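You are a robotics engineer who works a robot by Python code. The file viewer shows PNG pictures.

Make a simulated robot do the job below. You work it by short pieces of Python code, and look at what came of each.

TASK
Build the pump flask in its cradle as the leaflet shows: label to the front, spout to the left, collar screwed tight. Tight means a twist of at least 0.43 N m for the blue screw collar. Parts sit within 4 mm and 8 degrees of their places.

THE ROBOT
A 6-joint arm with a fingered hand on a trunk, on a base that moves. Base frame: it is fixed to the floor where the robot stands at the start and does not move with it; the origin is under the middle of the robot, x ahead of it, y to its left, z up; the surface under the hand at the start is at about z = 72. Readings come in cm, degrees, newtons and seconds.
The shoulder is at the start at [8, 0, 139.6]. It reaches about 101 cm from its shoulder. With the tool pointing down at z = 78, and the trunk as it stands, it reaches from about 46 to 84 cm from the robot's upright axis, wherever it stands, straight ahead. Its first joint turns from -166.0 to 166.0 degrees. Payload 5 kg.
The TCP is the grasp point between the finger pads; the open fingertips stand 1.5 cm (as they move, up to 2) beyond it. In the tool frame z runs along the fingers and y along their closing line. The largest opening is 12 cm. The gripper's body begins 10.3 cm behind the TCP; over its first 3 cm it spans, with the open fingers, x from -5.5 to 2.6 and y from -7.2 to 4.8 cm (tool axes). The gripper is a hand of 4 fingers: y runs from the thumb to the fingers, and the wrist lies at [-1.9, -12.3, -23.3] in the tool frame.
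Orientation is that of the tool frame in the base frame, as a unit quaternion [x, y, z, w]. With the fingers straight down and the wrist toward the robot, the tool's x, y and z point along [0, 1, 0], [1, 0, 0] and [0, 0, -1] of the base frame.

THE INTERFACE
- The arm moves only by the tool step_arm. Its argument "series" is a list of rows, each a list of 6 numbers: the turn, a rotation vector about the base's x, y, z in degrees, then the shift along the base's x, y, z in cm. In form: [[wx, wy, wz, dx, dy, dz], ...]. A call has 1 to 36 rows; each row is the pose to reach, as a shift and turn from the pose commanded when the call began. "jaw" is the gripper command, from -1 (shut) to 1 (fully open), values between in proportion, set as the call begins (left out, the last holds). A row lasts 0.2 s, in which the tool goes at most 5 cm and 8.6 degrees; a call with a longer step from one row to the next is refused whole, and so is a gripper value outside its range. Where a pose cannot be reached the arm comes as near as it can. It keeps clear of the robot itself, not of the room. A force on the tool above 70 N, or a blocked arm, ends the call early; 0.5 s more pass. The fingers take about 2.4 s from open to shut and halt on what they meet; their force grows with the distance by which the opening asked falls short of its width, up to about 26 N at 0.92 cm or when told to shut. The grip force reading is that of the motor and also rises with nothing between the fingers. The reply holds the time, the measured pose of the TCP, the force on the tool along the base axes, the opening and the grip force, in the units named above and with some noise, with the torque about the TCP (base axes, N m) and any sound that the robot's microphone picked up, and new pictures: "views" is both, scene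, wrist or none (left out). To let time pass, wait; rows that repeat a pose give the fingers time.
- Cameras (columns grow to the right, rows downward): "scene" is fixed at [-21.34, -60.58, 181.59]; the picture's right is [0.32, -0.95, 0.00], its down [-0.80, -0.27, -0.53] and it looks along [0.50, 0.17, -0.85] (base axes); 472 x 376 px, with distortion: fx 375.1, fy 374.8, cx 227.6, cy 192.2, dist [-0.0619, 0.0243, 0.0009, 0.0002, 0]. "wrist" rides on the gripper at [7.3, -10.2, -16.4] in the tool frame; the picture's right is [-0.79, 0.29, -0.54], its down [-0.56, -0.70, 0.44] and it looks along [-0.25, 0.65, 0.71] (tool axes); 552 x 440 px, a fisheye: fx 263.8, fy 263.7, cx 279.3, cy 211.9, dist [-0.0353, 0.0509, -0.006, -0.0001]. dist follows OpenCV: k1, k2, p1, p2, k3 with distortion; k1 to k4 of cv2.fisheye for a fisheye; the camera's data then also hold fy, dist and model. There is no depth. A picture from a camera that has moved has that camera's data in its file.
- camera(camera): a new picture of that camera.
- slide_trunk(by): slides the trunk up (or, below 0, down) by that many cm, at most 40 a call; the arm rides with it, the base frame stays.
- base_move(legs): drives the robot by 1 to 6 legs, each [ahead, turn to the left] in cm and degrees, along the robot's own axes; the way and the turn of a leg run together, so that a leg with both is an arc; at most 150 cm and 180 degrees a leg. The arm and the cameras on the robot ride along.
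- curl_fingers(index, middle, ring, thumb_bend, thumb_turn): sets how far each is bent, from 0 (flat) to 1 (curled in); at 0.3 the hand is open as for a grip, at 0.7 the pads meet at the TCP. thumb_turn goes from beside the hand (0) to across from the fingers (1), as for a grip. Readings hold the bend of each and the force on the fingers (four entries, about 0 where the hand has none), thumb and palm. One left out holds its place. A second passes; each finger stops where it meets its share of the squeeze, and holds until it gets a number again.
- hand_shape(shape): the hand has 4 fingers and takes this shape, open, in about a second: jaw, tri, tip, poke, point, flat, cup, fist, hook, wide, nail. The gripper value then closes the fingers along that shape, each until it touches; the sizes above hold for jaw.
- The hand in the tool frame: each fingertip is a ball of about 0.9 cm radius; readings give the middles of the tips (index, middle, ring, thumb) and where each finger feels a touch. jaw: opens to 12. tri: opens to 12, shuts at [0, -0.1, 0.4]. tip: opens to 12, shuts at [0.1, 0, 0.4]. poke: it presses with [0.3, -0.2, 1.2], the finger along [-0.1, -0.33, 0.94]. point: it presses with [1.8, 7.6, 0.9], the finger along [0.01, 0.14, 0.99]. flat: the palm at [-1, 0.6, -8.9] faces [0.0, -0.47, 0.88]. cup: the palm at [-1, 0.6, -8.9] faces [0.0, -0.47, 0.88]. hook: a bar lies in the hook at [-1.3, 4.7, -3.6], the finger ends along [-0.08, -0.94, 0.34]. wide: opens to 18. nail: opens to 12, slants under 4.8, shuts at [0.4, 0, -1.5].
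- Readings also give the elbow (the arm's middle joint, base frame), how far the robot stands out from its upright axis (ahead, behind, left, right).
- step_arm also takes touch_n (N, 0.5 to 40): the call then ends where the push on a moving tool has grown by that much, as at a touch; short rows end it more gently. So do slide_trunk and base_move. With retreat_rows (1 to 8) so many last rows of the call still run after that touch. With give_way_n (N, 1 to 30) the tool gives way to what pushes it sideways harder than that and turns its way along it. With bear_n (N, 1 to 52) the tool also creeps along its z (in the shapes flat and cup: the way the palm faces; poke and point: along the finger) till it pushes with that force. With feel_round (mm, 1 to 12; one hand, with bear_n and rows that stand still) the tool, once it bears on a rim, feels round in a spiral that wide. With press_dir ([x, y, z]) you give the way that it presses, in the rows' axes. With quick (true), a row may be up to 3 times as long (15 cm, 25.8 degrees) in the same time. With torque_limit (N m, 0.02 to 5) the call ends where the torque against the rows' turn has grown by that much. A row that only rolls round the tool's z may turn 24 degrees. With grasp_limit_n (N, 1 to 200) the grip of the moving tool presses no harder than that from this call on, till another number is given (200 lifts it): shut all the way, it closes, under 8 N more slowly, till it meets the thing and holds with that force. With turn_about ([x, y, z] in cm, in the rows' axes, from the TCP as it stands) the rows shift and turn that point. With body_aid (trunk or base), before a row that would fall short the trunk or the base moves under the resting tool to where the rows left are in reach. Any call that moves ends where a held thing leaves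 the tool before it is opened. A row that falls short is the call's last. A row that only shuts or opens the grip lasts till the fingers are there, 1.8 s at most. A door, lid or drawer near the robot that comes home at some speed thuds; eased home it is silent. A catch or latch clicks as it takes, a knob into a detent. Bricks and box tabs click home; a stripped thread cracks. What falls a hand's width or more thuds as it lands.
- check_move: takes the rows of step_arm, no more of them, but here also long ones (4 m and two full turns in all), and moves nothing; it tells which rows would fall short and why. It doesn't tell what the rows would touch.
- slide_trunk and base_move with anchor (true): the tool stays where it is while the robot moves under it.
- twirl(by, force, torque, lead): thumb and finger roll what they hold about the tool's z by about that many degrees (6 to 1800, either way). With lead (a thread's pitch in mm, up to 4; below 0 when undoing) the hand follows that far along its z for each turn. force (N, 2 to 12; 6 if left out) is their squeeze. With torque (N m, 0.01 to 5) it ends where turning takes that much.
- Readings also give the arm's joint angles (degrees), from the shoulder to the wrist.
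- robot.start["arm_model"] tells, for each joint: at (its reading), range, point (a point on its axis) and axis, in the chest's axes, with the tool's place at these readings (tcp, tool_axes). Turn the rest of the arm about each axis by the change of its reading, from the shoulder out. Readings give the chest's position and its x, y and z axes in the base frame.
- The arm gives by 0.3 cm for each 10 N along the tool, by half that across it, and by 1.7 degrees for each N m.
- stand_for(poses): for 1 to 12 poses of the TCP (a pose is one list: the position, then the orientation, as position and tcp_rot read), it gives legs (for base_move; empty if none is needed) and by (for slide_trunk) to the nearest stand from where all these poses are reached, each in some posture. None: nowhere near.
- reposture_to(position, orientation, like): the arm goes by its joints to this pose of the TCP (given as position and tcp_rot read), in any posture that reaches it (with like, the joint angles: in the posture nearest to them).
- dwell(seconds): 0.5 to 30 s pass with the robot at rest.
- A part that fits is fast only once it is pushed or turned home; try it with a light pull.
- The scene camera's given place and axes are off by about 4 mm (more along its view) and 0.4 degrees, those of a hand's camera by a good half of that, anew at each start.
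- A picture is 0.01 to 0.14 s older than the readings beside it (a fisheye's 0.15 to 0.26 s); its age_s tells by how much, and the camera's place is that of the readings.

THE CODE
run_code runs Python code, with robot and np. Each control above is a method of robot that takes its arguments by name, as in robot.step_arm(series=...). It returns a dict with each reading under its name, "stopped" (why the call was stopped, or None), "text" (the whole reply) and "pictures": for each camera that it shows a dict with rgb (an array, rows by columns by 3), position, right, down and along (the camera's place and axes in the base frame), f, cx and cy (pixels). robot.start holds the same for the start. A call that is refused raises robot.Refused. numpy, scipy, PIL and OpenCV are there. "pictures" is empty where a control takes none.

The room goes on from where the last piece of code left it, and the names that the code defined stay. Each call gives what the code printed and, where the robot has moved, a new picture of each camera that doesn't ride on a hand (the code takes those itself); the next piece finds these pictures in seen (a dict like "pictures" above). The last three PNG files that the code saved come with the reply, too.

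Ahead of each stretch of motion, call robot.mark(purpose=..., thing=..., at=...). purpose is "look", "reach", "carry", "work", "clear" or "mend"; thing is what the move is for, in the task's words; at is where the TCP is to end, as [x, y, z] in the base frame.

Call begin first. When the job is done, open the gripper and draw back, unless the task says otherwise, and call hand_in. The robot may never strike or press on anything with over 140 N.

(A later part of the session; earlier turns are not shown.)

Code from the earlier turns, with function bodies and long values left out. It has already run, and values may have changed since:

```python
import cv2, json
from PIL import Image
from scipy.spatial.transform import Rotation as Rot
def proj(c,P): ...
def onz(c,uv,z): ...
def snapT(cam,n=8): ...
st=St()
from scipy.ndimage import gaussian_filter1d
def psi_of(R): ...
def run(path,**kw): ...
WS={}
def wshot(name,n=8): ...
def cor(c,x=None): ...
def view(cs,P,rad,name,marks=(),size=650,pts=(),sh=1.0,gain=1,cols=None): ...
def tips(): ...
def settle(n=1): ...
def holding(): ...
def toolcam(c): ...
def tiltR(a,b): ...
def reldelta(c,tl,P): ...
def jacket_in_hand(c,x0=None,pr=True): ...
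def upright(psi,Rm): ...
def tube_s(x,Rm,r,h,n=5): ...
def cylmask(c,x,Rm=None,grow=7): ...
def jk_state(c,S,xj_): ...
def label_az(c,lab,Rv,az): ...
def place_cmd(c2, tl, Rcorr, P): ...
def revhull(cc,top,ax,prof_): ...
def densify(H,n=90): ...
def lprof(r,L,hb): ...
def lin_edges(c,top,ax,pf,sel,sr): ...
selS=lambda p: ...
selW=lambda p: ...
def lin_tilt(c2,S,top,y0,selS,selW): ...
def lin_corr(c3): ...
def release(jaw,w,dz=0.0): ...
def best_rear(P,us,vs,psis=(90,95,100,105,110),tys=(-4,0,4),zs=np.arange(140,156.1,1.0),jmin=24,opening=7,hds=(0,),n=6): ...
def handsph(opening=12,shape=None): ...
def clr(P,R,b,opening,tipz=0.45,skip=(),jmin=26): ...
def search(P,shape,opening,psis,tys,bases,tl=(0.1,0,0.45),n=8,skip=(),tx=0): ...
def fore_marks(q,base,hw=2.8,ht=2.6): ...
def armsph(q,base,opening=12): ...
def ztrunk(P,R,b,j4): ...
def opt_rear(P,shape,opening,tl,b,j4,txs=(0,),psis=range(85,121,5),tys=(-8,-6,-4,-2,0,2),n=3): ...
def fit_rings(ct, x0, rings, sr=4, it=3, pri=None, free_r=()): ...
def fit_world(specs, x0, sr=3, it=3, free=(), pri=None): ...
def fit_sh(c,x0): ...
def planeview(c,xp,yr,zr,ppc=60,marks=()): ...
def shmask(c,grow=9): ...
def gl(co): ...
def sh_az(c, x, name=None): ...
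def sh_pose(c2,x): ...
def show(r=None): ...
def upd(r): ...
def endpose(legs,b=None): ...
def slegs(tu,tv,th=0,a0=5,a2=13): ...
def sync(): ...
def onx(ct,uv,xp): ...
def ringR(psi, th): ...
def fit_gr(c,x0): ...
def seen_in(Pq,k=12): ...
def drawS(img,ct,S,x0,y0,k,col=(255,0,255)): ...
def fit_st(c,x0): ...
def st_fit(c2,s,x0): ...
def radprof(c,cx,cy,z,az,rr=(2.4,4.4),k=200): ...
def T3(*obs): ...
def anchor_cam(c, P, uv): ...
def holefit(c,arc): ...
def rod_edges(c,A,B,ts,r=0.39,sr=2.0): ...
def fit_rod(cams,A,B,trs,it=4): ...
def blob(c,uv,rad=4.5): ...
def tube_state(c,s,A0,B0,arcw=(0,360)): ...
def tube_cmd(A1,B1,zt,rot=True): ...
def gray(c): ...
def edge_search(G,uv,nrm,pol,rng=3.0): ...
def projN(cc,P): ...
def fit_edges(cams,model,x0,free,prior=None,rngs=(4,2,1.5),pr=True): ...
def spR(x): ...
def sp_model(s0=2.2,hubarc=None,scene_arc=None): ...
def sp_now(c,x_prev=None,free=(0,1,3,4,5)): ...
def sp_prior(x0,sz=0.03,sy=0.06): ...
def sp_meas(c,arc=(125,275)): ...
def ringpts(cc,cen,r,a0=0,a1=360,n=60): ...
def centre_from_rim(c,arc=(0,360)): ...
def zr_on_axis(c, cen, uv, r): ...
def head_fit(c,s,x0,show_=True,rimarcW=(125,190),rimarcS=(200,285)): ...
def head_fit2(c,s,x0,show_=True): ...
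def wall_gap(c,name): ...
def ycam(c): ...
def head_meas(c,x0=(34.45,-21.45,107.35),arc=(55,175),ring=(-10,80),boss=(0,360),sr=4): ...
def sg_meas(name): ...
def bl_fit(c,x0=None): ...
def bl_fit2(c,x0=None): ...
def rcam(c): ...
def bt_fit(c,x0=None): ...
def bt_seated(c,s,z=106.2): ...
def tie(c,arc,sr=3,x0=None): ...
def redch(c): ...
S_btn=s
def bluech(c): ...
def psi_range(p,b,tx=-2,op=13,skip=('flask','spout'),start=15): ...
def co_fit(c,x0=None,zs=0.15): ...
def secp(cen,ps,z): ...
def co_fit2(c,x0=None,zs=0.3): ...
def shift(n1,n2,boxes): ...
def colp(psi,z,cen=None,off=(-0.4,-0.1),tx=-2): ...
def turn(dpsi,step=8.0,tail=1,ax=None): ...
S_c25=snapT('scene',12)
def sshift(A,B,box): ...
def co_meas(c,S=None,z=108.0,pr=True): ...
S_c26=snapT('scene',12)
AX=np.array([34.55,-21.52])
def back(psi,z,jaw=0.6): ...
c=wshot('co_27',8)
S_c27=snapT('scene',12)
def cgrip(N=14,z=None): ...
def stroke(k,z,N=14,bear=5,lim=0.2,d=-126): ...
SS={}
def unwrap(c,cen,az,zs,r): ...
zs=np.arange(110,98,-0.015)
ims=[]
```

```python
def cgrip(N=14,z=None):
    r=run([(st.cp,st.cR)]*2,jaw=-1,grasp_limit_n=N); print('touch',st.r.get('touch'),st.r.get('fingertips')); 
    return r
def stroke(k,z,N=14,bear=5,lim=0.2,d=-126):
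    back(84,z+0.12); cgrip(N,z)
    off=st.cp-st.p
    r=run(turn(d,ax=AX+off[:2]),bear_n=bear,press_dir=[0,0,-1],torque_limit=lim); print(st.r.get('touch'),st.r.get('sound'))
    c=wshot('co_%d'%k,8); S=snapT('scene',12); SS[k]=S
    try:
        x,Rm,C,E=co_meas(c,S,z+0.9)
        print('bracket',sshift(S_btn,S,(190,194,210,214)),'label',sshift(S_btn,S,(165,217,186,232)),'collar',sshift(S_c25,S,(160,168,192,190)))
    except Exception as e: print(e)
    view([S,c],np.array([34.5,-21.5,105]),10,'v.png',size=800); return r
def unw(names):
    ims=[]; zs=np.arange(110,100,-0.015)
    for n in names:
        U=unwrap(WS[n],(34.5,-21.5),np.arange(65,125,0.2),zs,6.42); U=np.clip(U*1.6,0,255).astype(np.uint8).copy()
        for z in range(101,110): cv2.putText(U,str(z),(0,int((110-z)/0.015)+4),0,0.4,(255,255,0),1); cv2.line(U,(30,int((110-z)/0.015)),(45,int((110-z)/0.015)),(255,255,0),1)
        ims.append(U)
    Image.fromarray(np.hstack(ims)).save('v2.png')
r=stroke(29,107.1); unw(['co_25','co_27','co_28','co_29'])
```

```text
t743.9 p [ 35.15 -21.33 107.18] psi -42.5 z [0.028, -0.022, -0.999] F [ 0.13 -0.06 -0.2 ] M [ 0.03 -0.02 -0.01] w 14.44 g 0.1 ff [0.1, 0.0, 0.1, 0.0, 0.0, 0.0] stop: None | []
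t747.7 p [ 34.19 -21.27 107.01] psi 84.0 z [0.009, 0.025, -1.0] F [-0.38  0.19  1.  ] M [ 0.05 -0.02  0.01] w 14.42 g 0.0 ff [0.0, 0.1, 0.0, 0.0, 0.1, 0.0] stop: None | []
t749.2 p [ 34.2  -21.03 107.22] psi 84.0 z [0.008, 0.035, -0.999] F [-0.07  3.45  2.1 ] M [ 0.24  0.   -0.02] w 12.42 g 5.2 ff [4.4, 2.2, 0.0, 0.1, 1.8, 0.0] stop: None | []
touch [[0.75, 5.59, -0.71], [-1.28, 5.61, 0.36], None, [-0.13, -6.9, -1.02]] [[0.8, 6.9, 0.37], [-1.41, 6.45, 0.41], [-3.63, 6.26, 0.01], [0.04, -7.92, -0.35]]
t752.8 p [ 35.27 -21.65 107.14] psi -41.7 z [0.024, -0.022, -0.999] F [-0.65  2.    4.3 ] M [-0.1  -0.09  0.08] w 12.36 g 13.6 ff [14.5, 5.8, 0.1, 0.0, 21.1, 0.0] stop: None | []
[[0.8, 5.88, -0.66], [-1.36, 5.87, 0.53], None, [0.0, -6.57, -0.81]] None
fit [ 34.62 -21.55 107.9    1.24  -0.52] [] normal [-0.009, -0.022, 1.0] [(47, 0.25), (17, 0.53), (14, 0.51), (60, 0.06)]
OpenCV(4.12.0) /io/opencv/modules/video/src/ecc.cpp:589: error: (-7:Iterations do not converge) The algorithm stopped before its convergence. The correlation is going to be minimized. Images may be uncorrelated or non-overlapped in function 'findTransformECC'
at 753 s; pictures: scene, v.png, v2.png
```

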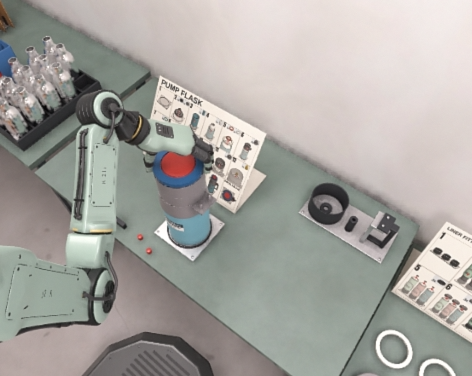

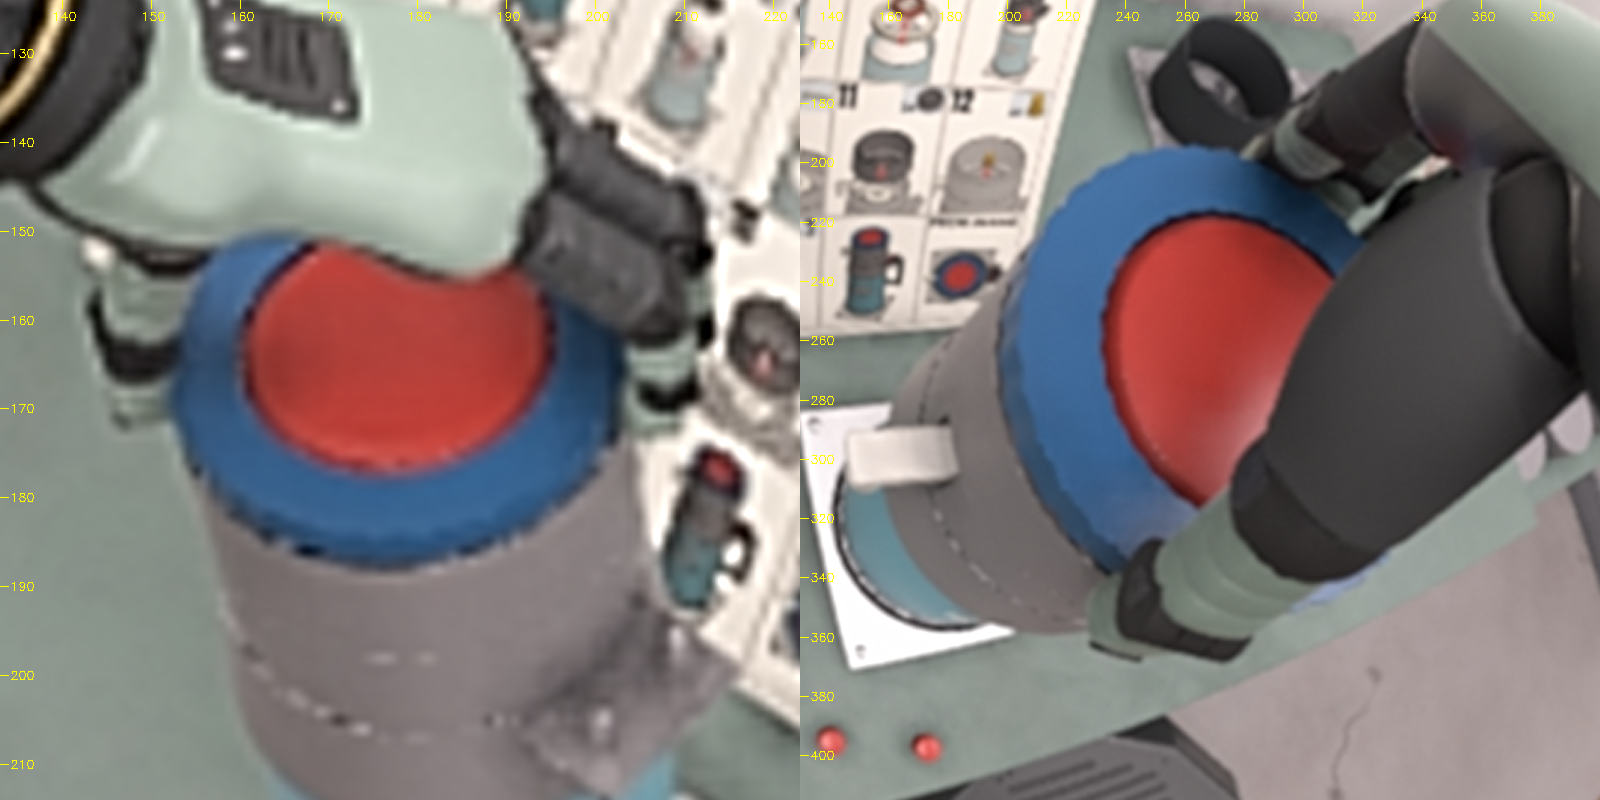

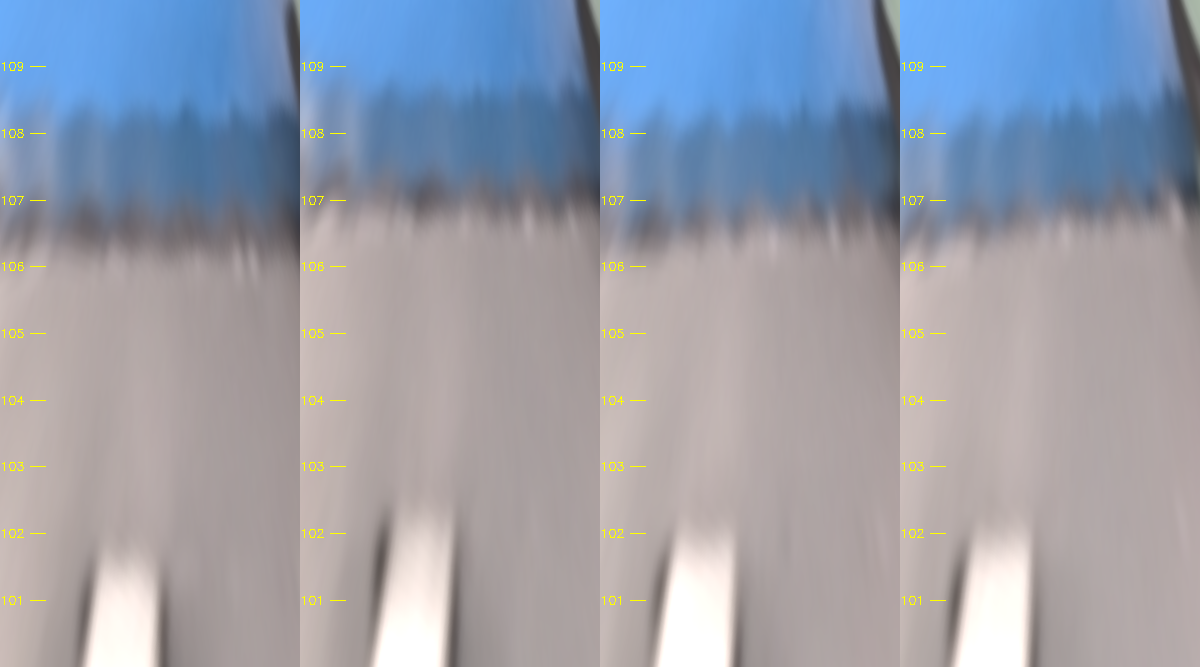

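```python
def safe_shift(A,B,box):
    try: return sshift(A,B,box)
    except Exception: return None
def stroke(k,z,N=14,bear=5,lim=0.2,d=-126,step=8.0):
    back(84,z+0.12); cgrip(N,z)
    off=st.cp-st.p
    r=run(turn(d,ax=AX+off[:2],step=step),bear_n=bear,press_dir=[0,0,-1],torque_limit=lim); print(st.r.get('touch'),st.r.get('sound'))
    c=wshot('co_%d'%k,8); S=snapT('scene',12); SS[k]=S
    try: x,Rm,C,E=co_meas(c,S if psi_of(st.R)<-20 else None,z+0.9)
    except Exception as e: print(e)
    print('bracket',safe_shift(S_btn,S,(190,194,210,214)),'label',safe_shift(S_btn,S,(165,217,186,232)),'collar',safe_shift(S_c25,S,(160,168,192,190)))
    view([S,c],np.array([34.5,-21.5,105]),10,'v.png',size=800); return r
AX=np.array([34.52,-21.58])
r=stroke(30,107.0,N=16,bear=6); unw(['co_25','co_28','co_29','co_30'])
```

```text
t755.5 p [ 35.31 -21.67 107.16] psi -41.6 z [0.024, -0.022, -0.999] F [-0.22  0.03 -0.1 ] M [-0.03  0.    0.01] w 14.48 g 0.1 ff [0.0, 0.1, 0.1, 0.0, 0.0, 0.1] stop: None | []
t759.4 p [ 34.01 -21.44 106.88] psi 83.8 z [0.002, 0.036, -0.999] F [-0.73 -0.34  0.4 ] M [-0.   -0.05 -0.05] w 14.46 g 0.2 ff [0.1, 0.0, 0.0, 0.0, 0.0, 0.1] stop: None | []
t761.2 p [ 34.08 -21.55 107.01] psi 83.8 z [0.006, 0.039, -0.999] F [-0.77 -1.51  5.  ] M [0.19 0.01 0.06] w 11.25 g 16.1 ff [18.3, 4.5, 0.1, 0.0, 23.0, 0.0] stop: None | []
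touch [[0.74, 6.17, -0.57], [-1.4, 6.25, 0.41], None, [0.03, -6.31, -1.02]] [[0.78, 7.37, 0.25], [-1.43, 6.93, 0.42], [-3.57, 6.59, -0.03], [0.06, -7.15, 0.07]]
t765.0 p [ 34.93 -21.18 107.22] psi -42.2 z [0.033, -0.022, -0.999] F [2.25 1.15 5.3 ] M [-0.1  -0.18  0.09] w 11.38 g 15.8 ff [18.2, 5.5, 0.1, 0.0, 21.9, 0.0] stop: None | []
[[0.84, 6.21, -0.49], [-1.32, 6.23, 0.42], None, [0.09, -6.29, -0.89]] None
fit [ 34.41 -21.54 107.9    0.85  -0.04] [] normal [-0.001, -0.015, 1.0] [(47, 0.13), (17, 0.35), (13, 0.28), (60, 0.11)]
bracket [-1.07  0.71] label [-0.14  0.12] collar [-0.6   0.78]
at 765 s; pictures: scene, v.png, v2.png
```

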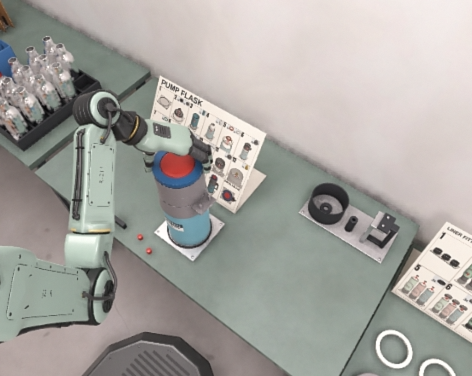

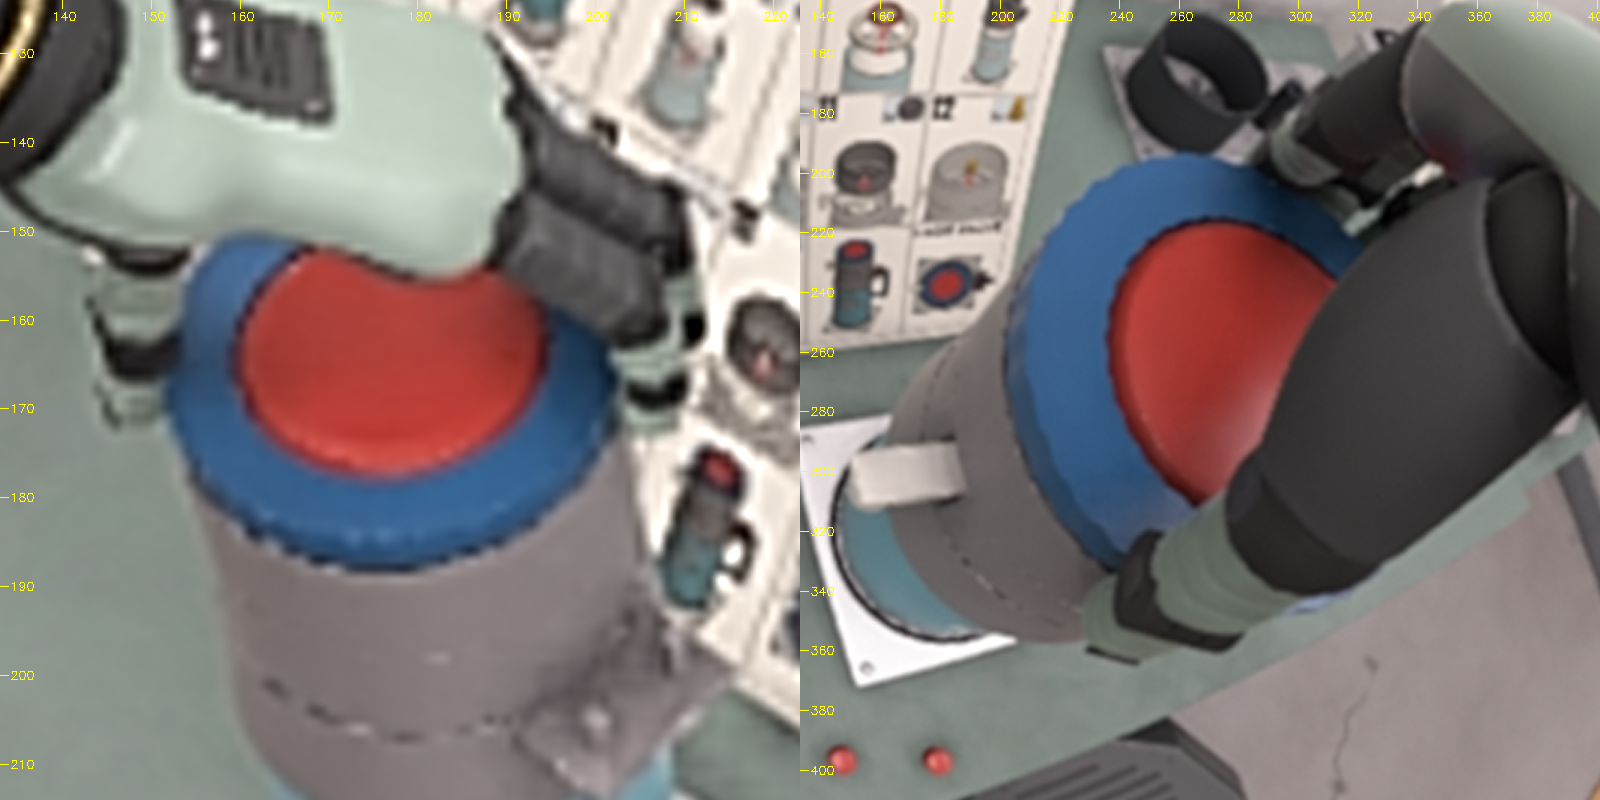

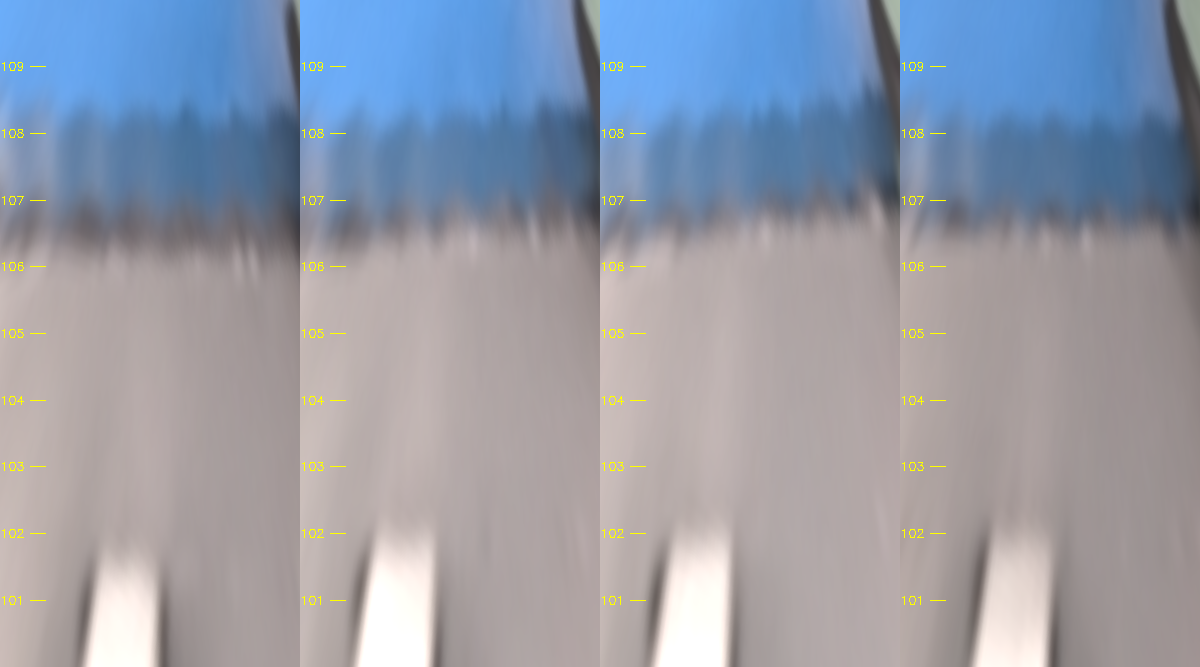

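```python
AX=np.array([34.55,-21.54])
r=stroke(31,107.05,N=16,bear=6); unw(['co_25','co_29','co_30','co_31'])
```

```text
t767.1 p [ 34.94 -21.14 107.21] psi -42.2 z [0.033, -0.022, -0.999] F [-0.51 -0.06  0.6 ] M [-0.    0.04  0.  ] w 14.54 g 0.0 ff [0.0, 0.0, 0.1, 0.0, 0.0, 0.0] stop: None | []
t771.0 p [ 33.99 -21.42 106.76] psi 84.0 z [0.013, 0.03, -0.999] F [-0.42 -0.66 -0.1 ] M [ 0.02 -0.   -0.01] w 14.49 g 0.1 ff [0.0, 0.1, 0.1, 0.1, 0.1, 0.0] stop: None | []
t772.5 p [ 34.01 -21.29 106.89] psi 84.0 z [0.013, 0.03, -0.999] F [ 0.57 -0.45  2.  ] M [-0.04 -0.01 -0.01] w 12.44 g 16.4 ff [7.6, 3.0, 0.1, 0.0, 11.6, 0.1] stop: None | []
touch [[0.74, 5.99, -0.92], [-1.34, 6.12, 0.52], None, [0.03, -6.5, -0.79]] [[0.78, 7.01, 0.18], [-1.36, 6.8, 0.51], [-3.48, 6.43, -0.08], [0.0, -7.32, -0.03]]
t774.4 p [ 34.2  -21.05 107.08] psi 48.4 z [0.026, 0.019, -0.999] F [0.51 1.01 2.1 ] M [ 0.06 -0.01  0.02] w 12.24 g 16.0 ff [12.9, 5.2, 0.1, 0.1, 17.8, 0.0] stop: stopped in row 5: the torque grew by the amount asked; the commanded pose is now the measured one | []
[[0.76, 6.03, -0.89], [-1.38, 6.06, 0.54], None, [0.17, -6.51, -0.95]] None
fit [ 34.58 -21.38 107.43   0.49  -0.09] [] normal [-0.002, -0.008, 1.0] [(47, 0.12), (17, 0.25), (19, 0.33)]
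bracket [-1.8   1.02] label [-0.02 -0.16] collar None
at 774 s; pictures: scene, v.png, v2.png
```

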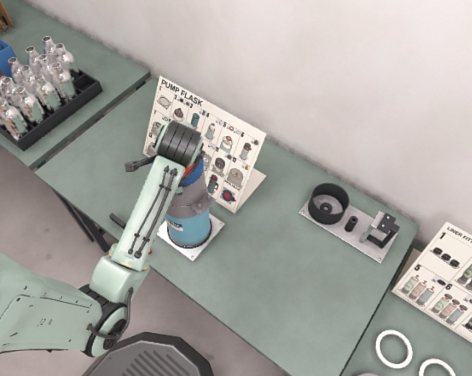

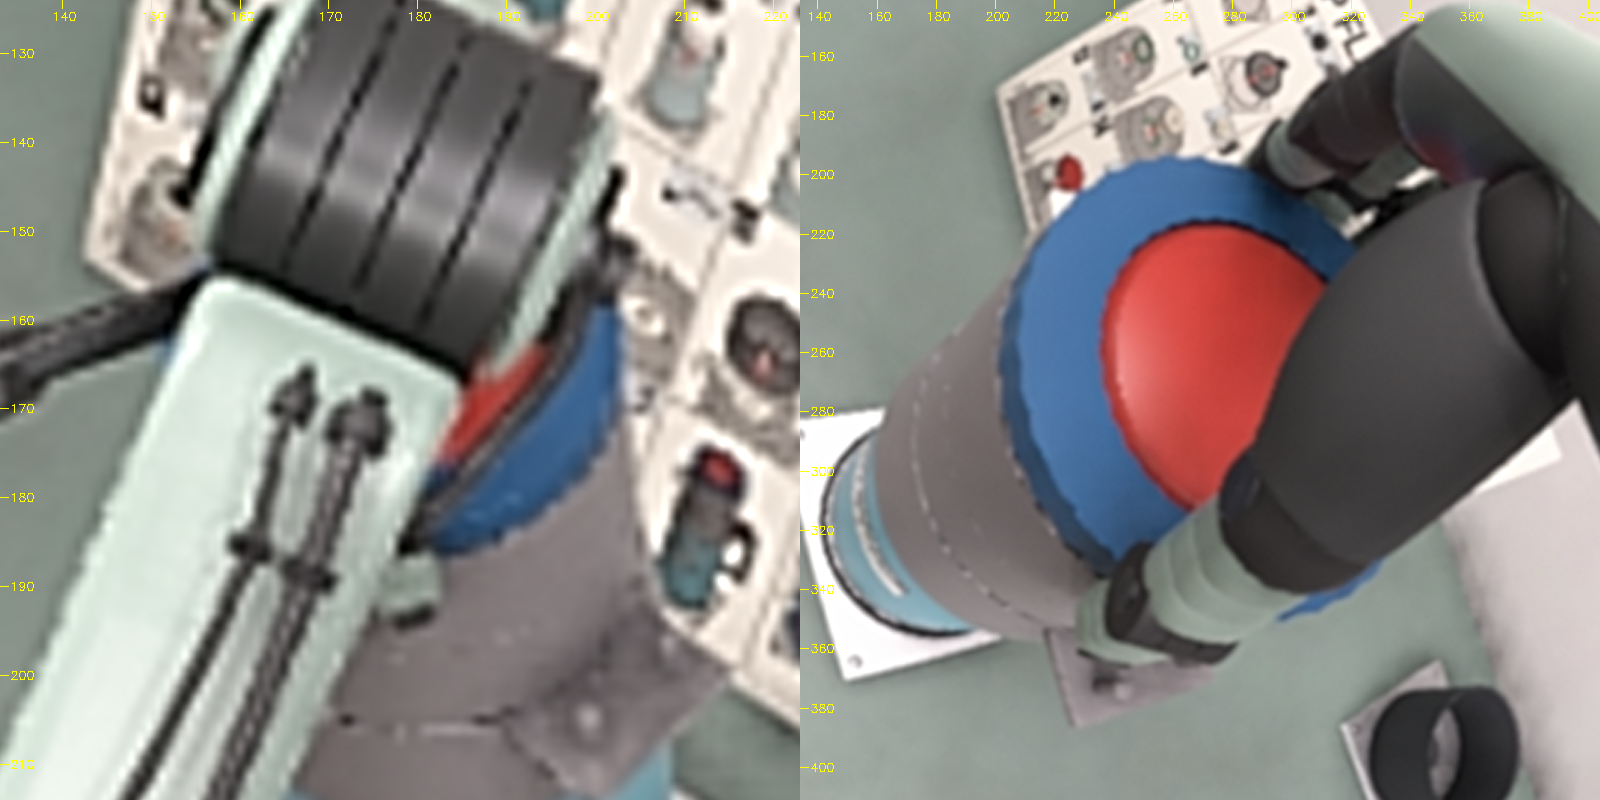

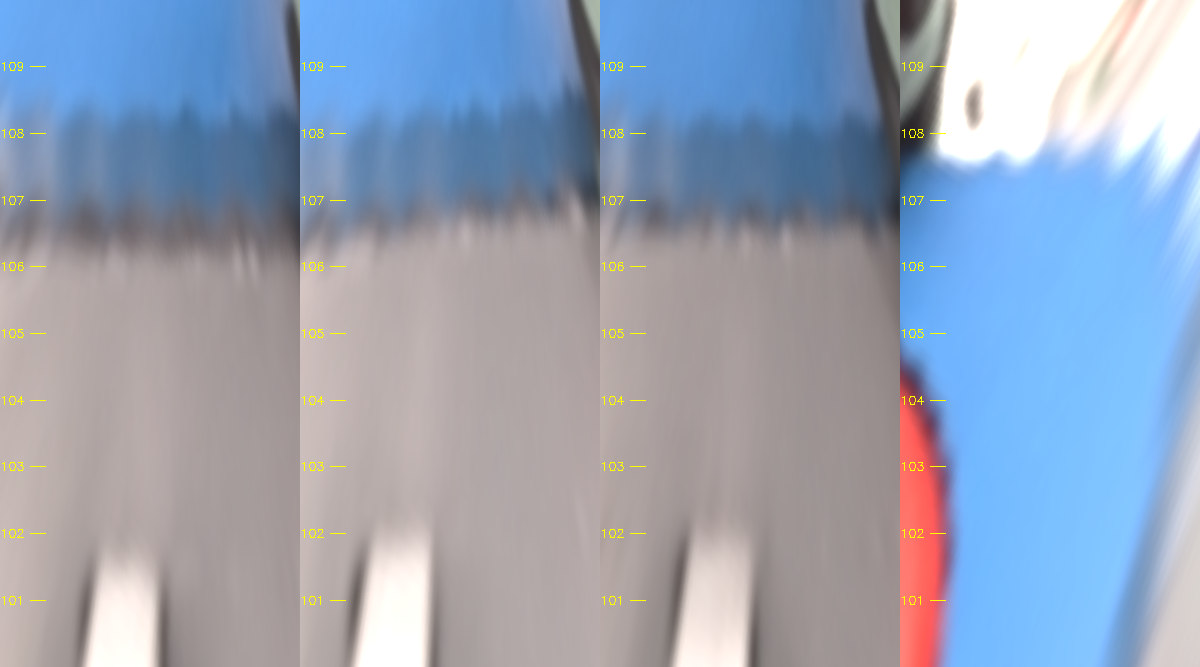

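```python
view([WS['co_22'],WS['co_31'],S_btn,SS[31]],np.array([34.5,-29.6,97]),5,'v.png',size=700,gain=1.4)
```

```text
at 774 s; pictures: v.png
```

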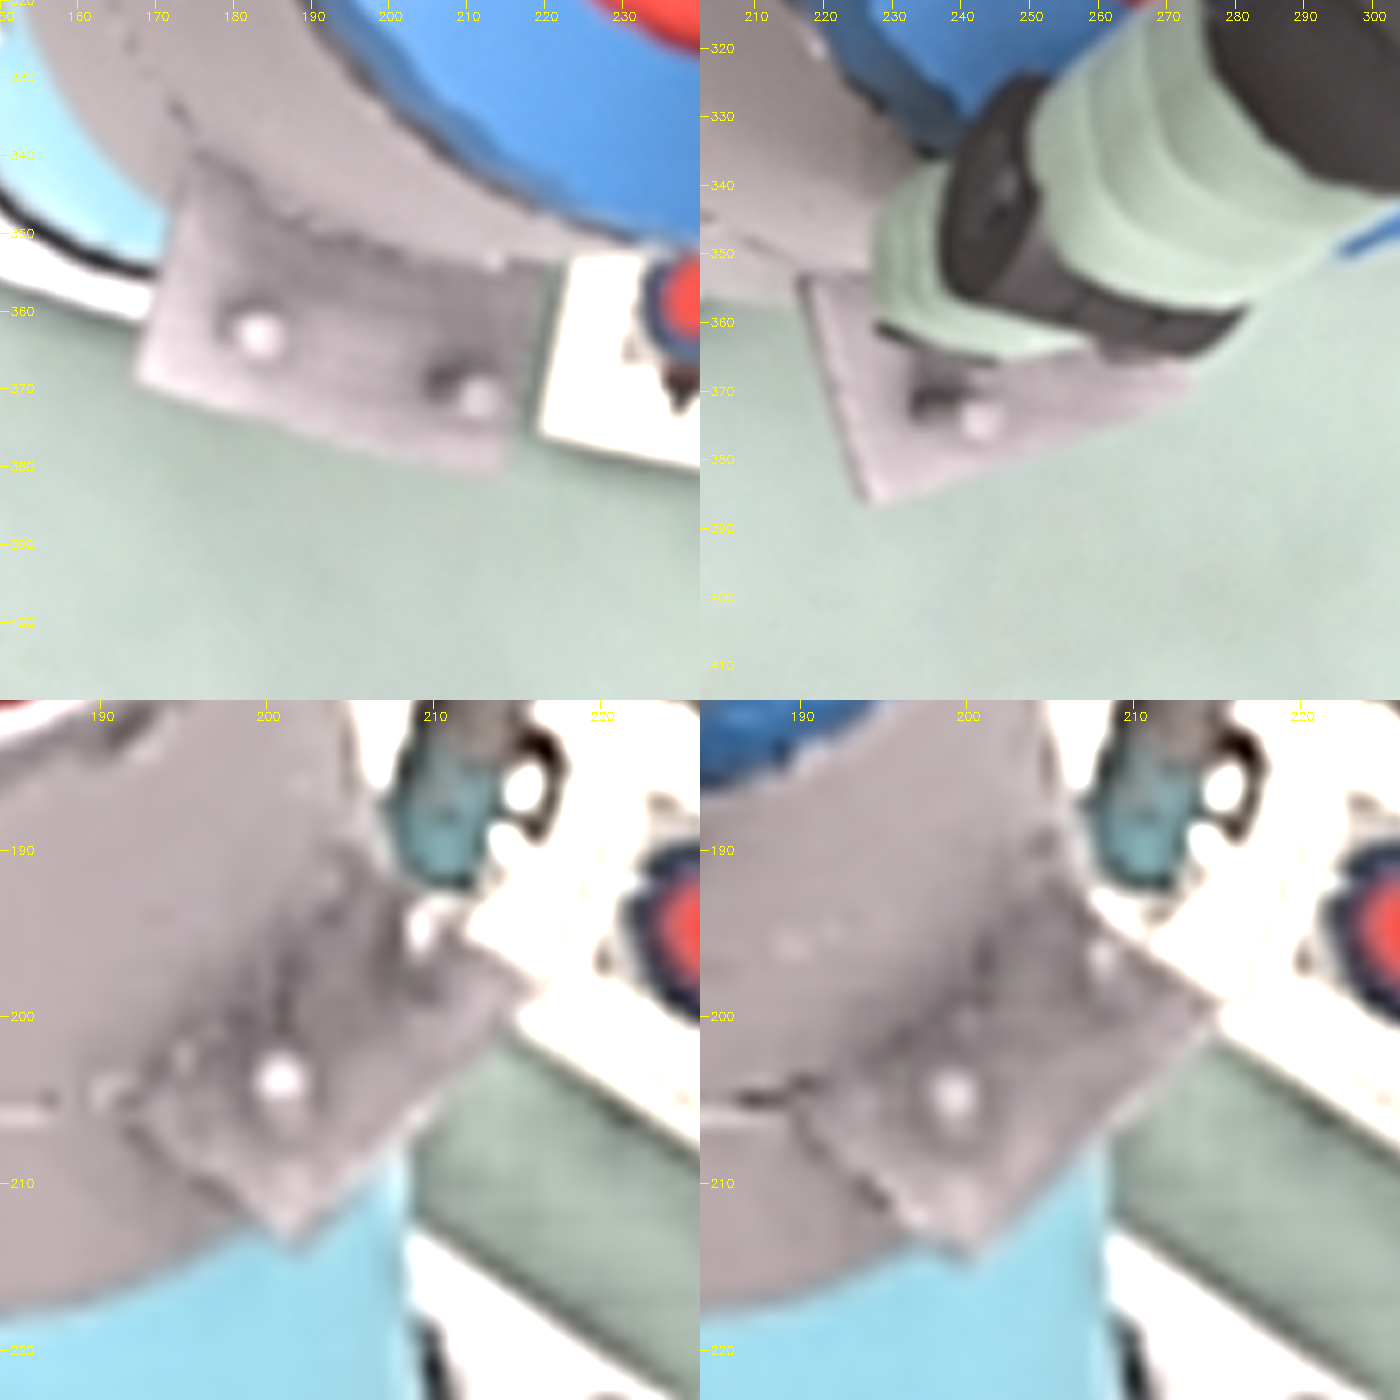

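```python
def azs(c,uvs,z,cen=(34.5,-21.45)):
    P=np.array([onz(cor(c),np.array(uv,float),z) for uv in uvs]); m=P.mean(0); d=P[1]-P[0]
    print(P.round(2).tolist(),'az of mid',np.degrees(np.arctan2(m[1]-cen[1],m[0]-cen[0])).round(1),'edge dir',np.degrees(np.arctan2(d[1],d[0])).round(1),'len',np.linalg.norm(d).round(2))
azs(WS['co_22'],[(167.2,369.2),(214,381.3)],96.73)
azs(WS['co_31'],[(226.5,387),(274,370)],96.73,(34.58,-21.38))
azs(S_btn,[(200.8,203.8),(209.4,194.8)],98.8)
azs(SS[31],[(199.3,204.9),(208.2,196.5)],98.8)
azs(S_btn,[(201.8,214.3),(216.3,198.3)],96.5)
azs(SS[31],[(200,215.3),(215.5,199.8)],96.5)
for n,S in (('btn',S_btn),('25',S_c25),('30',SS[30]),('31',SS[31])):
    print(n,safe_shift(S_btn,S,(174,222,186,232)))
```

```text
[[31.35, -31.04, 96.73], [37.28, -31.01, 96.73]] az of mid -91.1 edge dir 0.3 len 5.93
[[30.78, -30.87, 96.73], [36.8, -31.21, 96.73]] az of mid -94.7 edge dir -3.3 len 6.03
[[32.82, -29.66, 98.8], [36.26, -29.72, 98.8]] az of mid -89.7 edge dir -1.1 len 3.44
[[32.34, -29.56, 98.8], [35.67, -29.8, 98.8]] az of mid -93.4 edge dir -4.1 len 3.34
[[31.5, -30.9, 96.5], [37.57, -30.9, 96.5]] az of mid -89.8 edge dir -0.1 len 6.07
[[30.99, -30.71, 96.5], [37.08, -31.02, 96.5]] az of mid -92.8 edge dir -2.9 len 6.09
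btn [ 0. -0.]
25 [-0.47  0.03]
30 [-0.72  0.07]
31 [-1.6  -0.59]
at 774 s; pictures: none, as the robot has not moved
```

```python
ims=[]; zs=np.arange(92,78,-0.04); az=np.arange(140,260,0.1)
for S in(S_btn,S_c25,SS[30],SS[31],WS['co_18'],WS['co_31']):
    U=unwrap(S,(34.5,-21.47),az,zs,6.6); U=np.clip(U*1.1,0,255).astype(np.uint8).copy()
    for a0 in range(140,260,10): cv2.putText(U,str(a0),(int((a0-140)/0.1)-10,12),0,0.4,(255,255,0),1); cv2.line(U,(int((a0-140)/0.1),14),(int((a0-140)/0.1),350),(255,255,0),1)
    ims.append(U[:260] if 0 else cv2.resize(U,(1200,200)))
Image.fromarray(np.vstack(ims)).save('v.png')
```

```text
at 774 s; pictures: v.png
```

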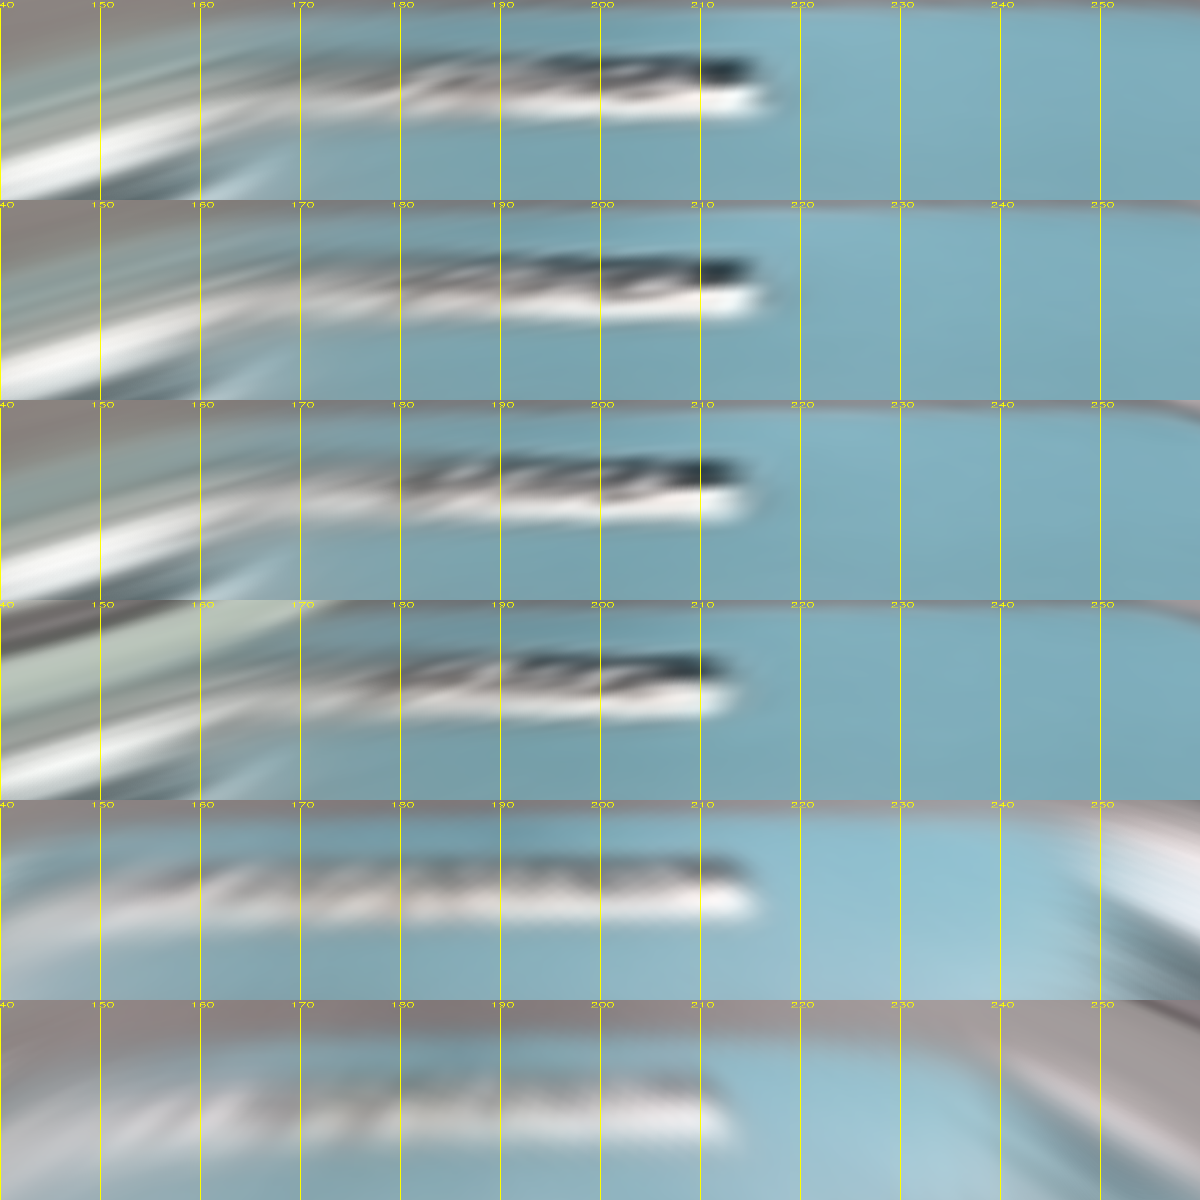

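```python
def lab_end(S):
    az=np.arange(195,235,0.1); U=unwrap(S,(34.5,-21.47),az,np.arange(85.3,84.2,-0.1),6.6)[...,0].mean(0); f=gaussian_filter1d(U,6,order=1); return round(float(az[f.argmin()]),1)
print([lab_end(S) for S in(S_btn,S_c25,SS[30],SS[31])])
sync()
r=run(turn(-10,step=2,tail=2),bear_n=14,press_dir=[0,0,-1],torque_limit=0.55,jaw=-1,grasp_limit_n=22); print(st.r.get('touch'),st.r.get('sound'),st.r.get('mean force'))
S=snapT('scene',12); SS[32]=S; print(lab_end(S),safe_shift(S_btn,S,(190,194,210,214)))
```

```text
[215.3, 215.0, 213.4, 212.2]
t775.9 p [ 34.18 -20.91 107.03] psi 38.6 z [0.03, 0.018, -0.999] F [-0.25 -0.19 14.4 ] M [-0.06  0.21  0.06] w 11.41 g 21.6 ff [24.5, 8.1, 0.3, 0.0, 34.0, 0.1] stop: None | []
[[0.81, 6.0, -0.63], [-1.41, 6.19, 0.5], [-3.26, 5.73, 0.03], [0.0, -6.22, -1.22]] None [-1.86, -0.52, 14.12]
211.6 [-1.81  1.04]
at 776 s; pictures: scene
```

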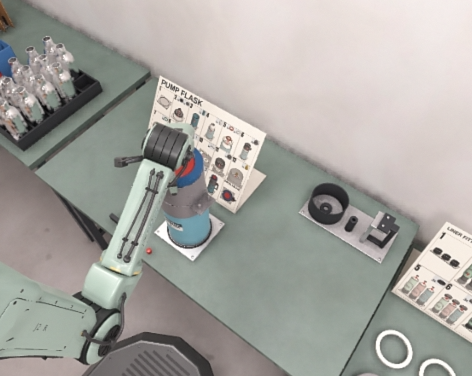

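```python
def tight(k,d,step,lim,bear=14,**kw):
    off=(st.cp-st.p)[:2]
    r=run(turn(d,step=step,tail=0,ax=AX+off+TOFF),bear_n=bear,press_dir=[0,0,-1],torque_limit=lim,**kw); print(st.r.get('touch'),st.r.get('sound'),st.r.get('mean force'))
    S=snapT('scene',12); SS[k]=S; wshot('co_%d'%k,6); print('label end',lab_end(S),'bracket',safe_shift(S_btn,S,(190,194,210,214))); return r
TOFF=np.zeros(2)
r=tight(33,-15,2.5,0.45)
```

```text
t777.5 p [ 34.4  -20.92 106.93] psi 23.7 z [0.028, 0.003, -1.0] F [-1.94 -1.47 11.9 ] M [-0.21  0.22  0.09] w 11.5 g 22.8 ff [18.5, 8.3, 2.3, 0.0, 32.6, 0.0] stop: None | []
[[0.74, 6.09, -0.77], [-1.43, 6.19, 0.45], [-3.36, 5.58, -0.01], [-0.02, -6.45, -1.06]] None None
label end 211.6 bracket [-1.83  0.91]
at 778 s; pictures: scene
```

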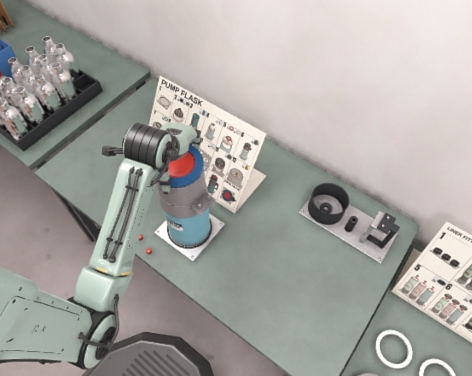

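```python
r=tight(34,-64,3.2,0.35,bear=12)
c=WS['co_34']; x,Rm,C,E=co_meas(c,SS[34] if psi_of(st.R)<-20 else None,107.6); view([SS[34],c],np.array([34.5,-21.5,105]),10,'v.png',size=800); unw(['co_25','co_29','co_30','co_34'])
```

```text
t782.3 p [ 35.2  -21.12 106.9 ] psi -40.1 z [0.02, -0.023, -1.0] F [-2.33  0.71 11.4 ] M [0.18 0.27 0.29] w 11.49 g 22.4 ff [18.1, 8.2, 2.9, 0.0, 31.0, 0.0] stop: None | []
[[0.63, 6.02, -0.66], [-1.42, 6.22, 0.48], [-3.38, 5.7, 0.0], [0.01, -6.36, -1.12]] None None
label end 211.5 bracket [-1.84  0.98]
fit [ 34.51 -21.49 107.91   0.27  -0.44] [] normal [-0.008, -0.005, 1.0] [(47, 0.12), (17, 0.25), (14, 0.56), (60, 0.11)]
at 782 s; pictures: scene, v.png, v2.png
```

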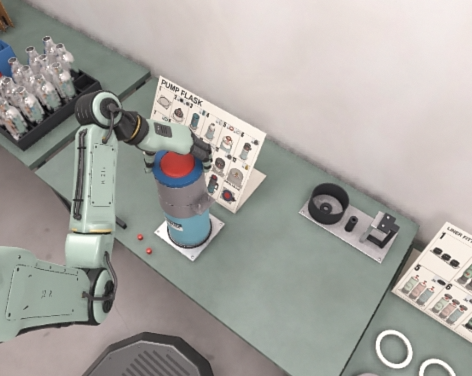

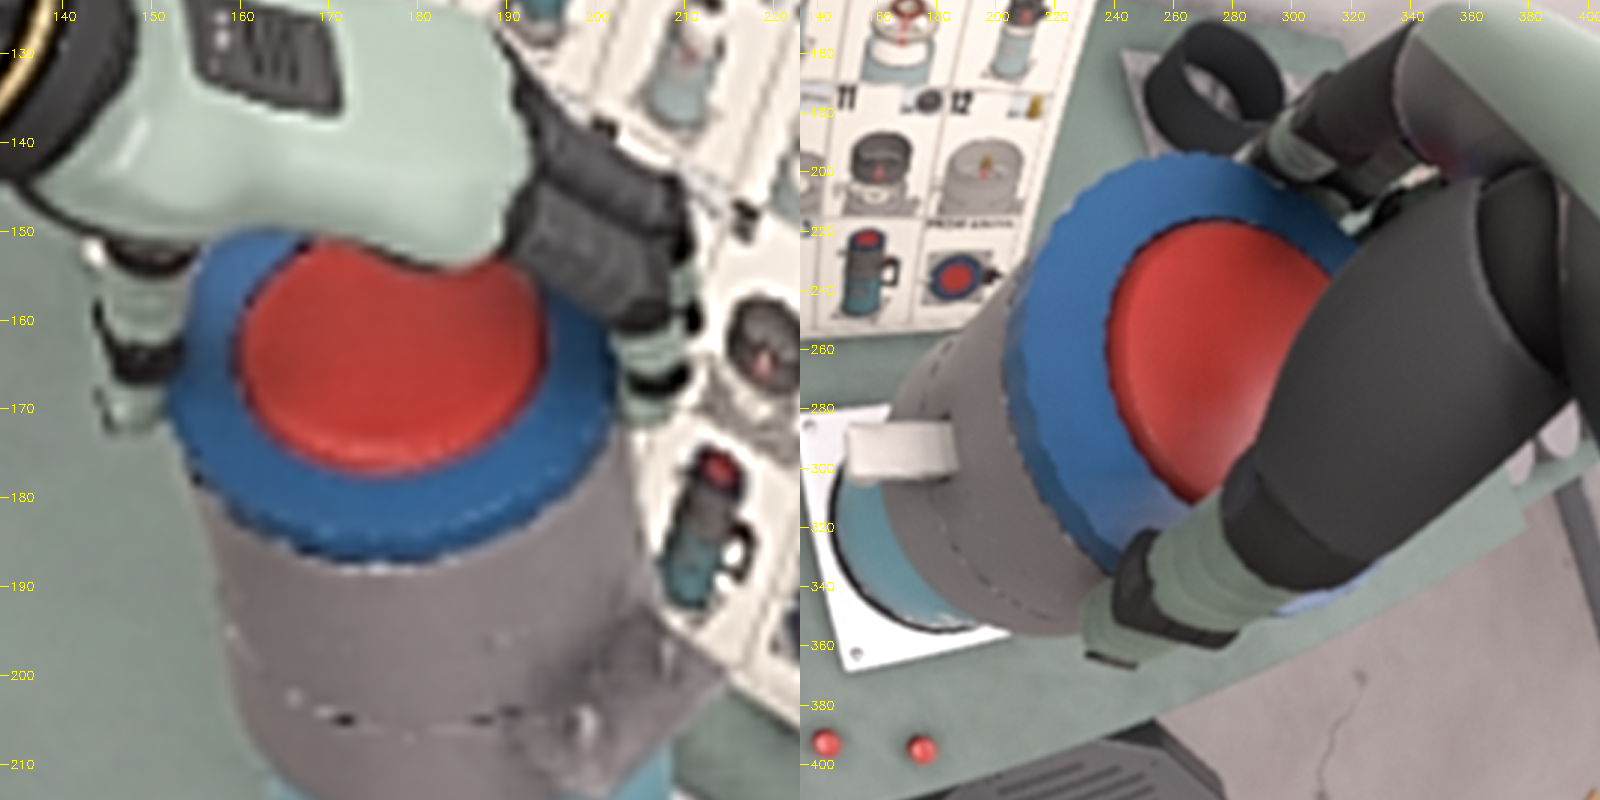

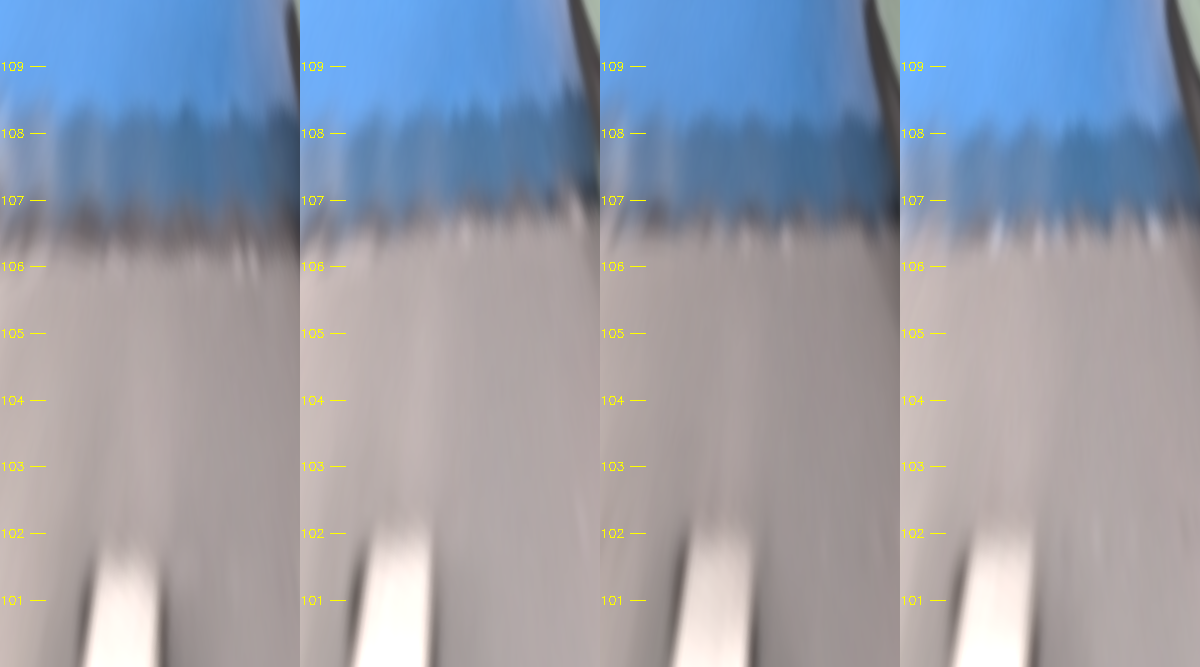

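```python
AX=np.array([34.55,-21.52])
back(45,107.6); print(st.p)
pd,Rd=colp(psi_of(st.R),107.35,AX,off=(-0.3,-0.15)); print((pd-st.p).round(2))
print(lab_end(snapT('scene',12)))
```

```text
t785.4 p [ 35.11 -21.04 106.93] psi -39.6 z [0.011, -0.017, -1.0] F [ 0.45  0.57 -0.7 ] M [ 0.02 -0.    0.  ] w 14.47 g 0.0 ff [0.0, 0.0, 0.0, 0.0, 0.0, 0.0] stop: None | []
t788.2 p [ 34.54 -21.14 107.1 ] psi 44.1 z [0.036, 0.036, -0.999] F [ 0.25 -0.44  0.6 ] M [-0.03 -0.01 -0.02] w 14.43 g 0.0 ff [0.0, 0.1, 0.1, 0.0, 0.1, 0.0] stop: None | []
[ 34.54 -21.14 107.1 ]
[-0.09 -0.06  0.25]
211.1
at 788 s; pictures: scene
```

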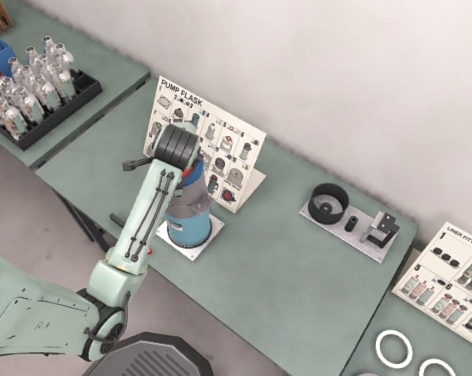

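```python
T=(st.cp+[-0.08,-0.06,0.2],st.cR)
r=run([T]*6,jaw=-1,grasp_limit_n=22); print(st.r.get('touch')); tips()
r=tight(35,-12,1.5,0.58,bear=16)
```

```text
t789.9 p [ 34.35 -21.16 107.28] psi 44.1 z [0.034, 0.039, -0.999] F [-1.42  0.8   2.  ] M [ 0.27 -0.21  0.07] w 12.49 g 21.9 ff [12.4, 6.6, 0.1, 0.0, 20.3, 0.1] stop: None | []
[[0.68, 6.31, -0.23], [-1.32, 6.3, 0.37], None, [-0.02, -6.3, -0.68]]
tips tool [[0.77, 7.02, 0.34], [-1.32, 6.93, 0.4], [-3.54, 6.42, -0.02], [0.03, -7.05, 0.13]]
tips world [[38.9, -15.69, 107.29], [40.29, -17.26, 107.22], [41.45, -19.22, 107.6], [29.31, -26.01, 106.76]]
t791.9 p [ 34.32 -21.22 107.28] psi 32.0 z [0.044, 0.027, -0.999] F [-3.75 -3.01 15.7 ] M [0.01 0.07 0.07] w 11.46 g 21.7 ff [15.5, 8.4, 2.8, 0.0, 31.7, 0.0] stop: None | []
[[0.64, 6.53, -0.1], [-1.5, 6.41, 0.38], [-3.43, 5.82, 0.02], [0.27, -6.07, -0.82]] None None
label end 211.0 bracket [-2.09  0.79]
at 792 s; pictures: scene
```

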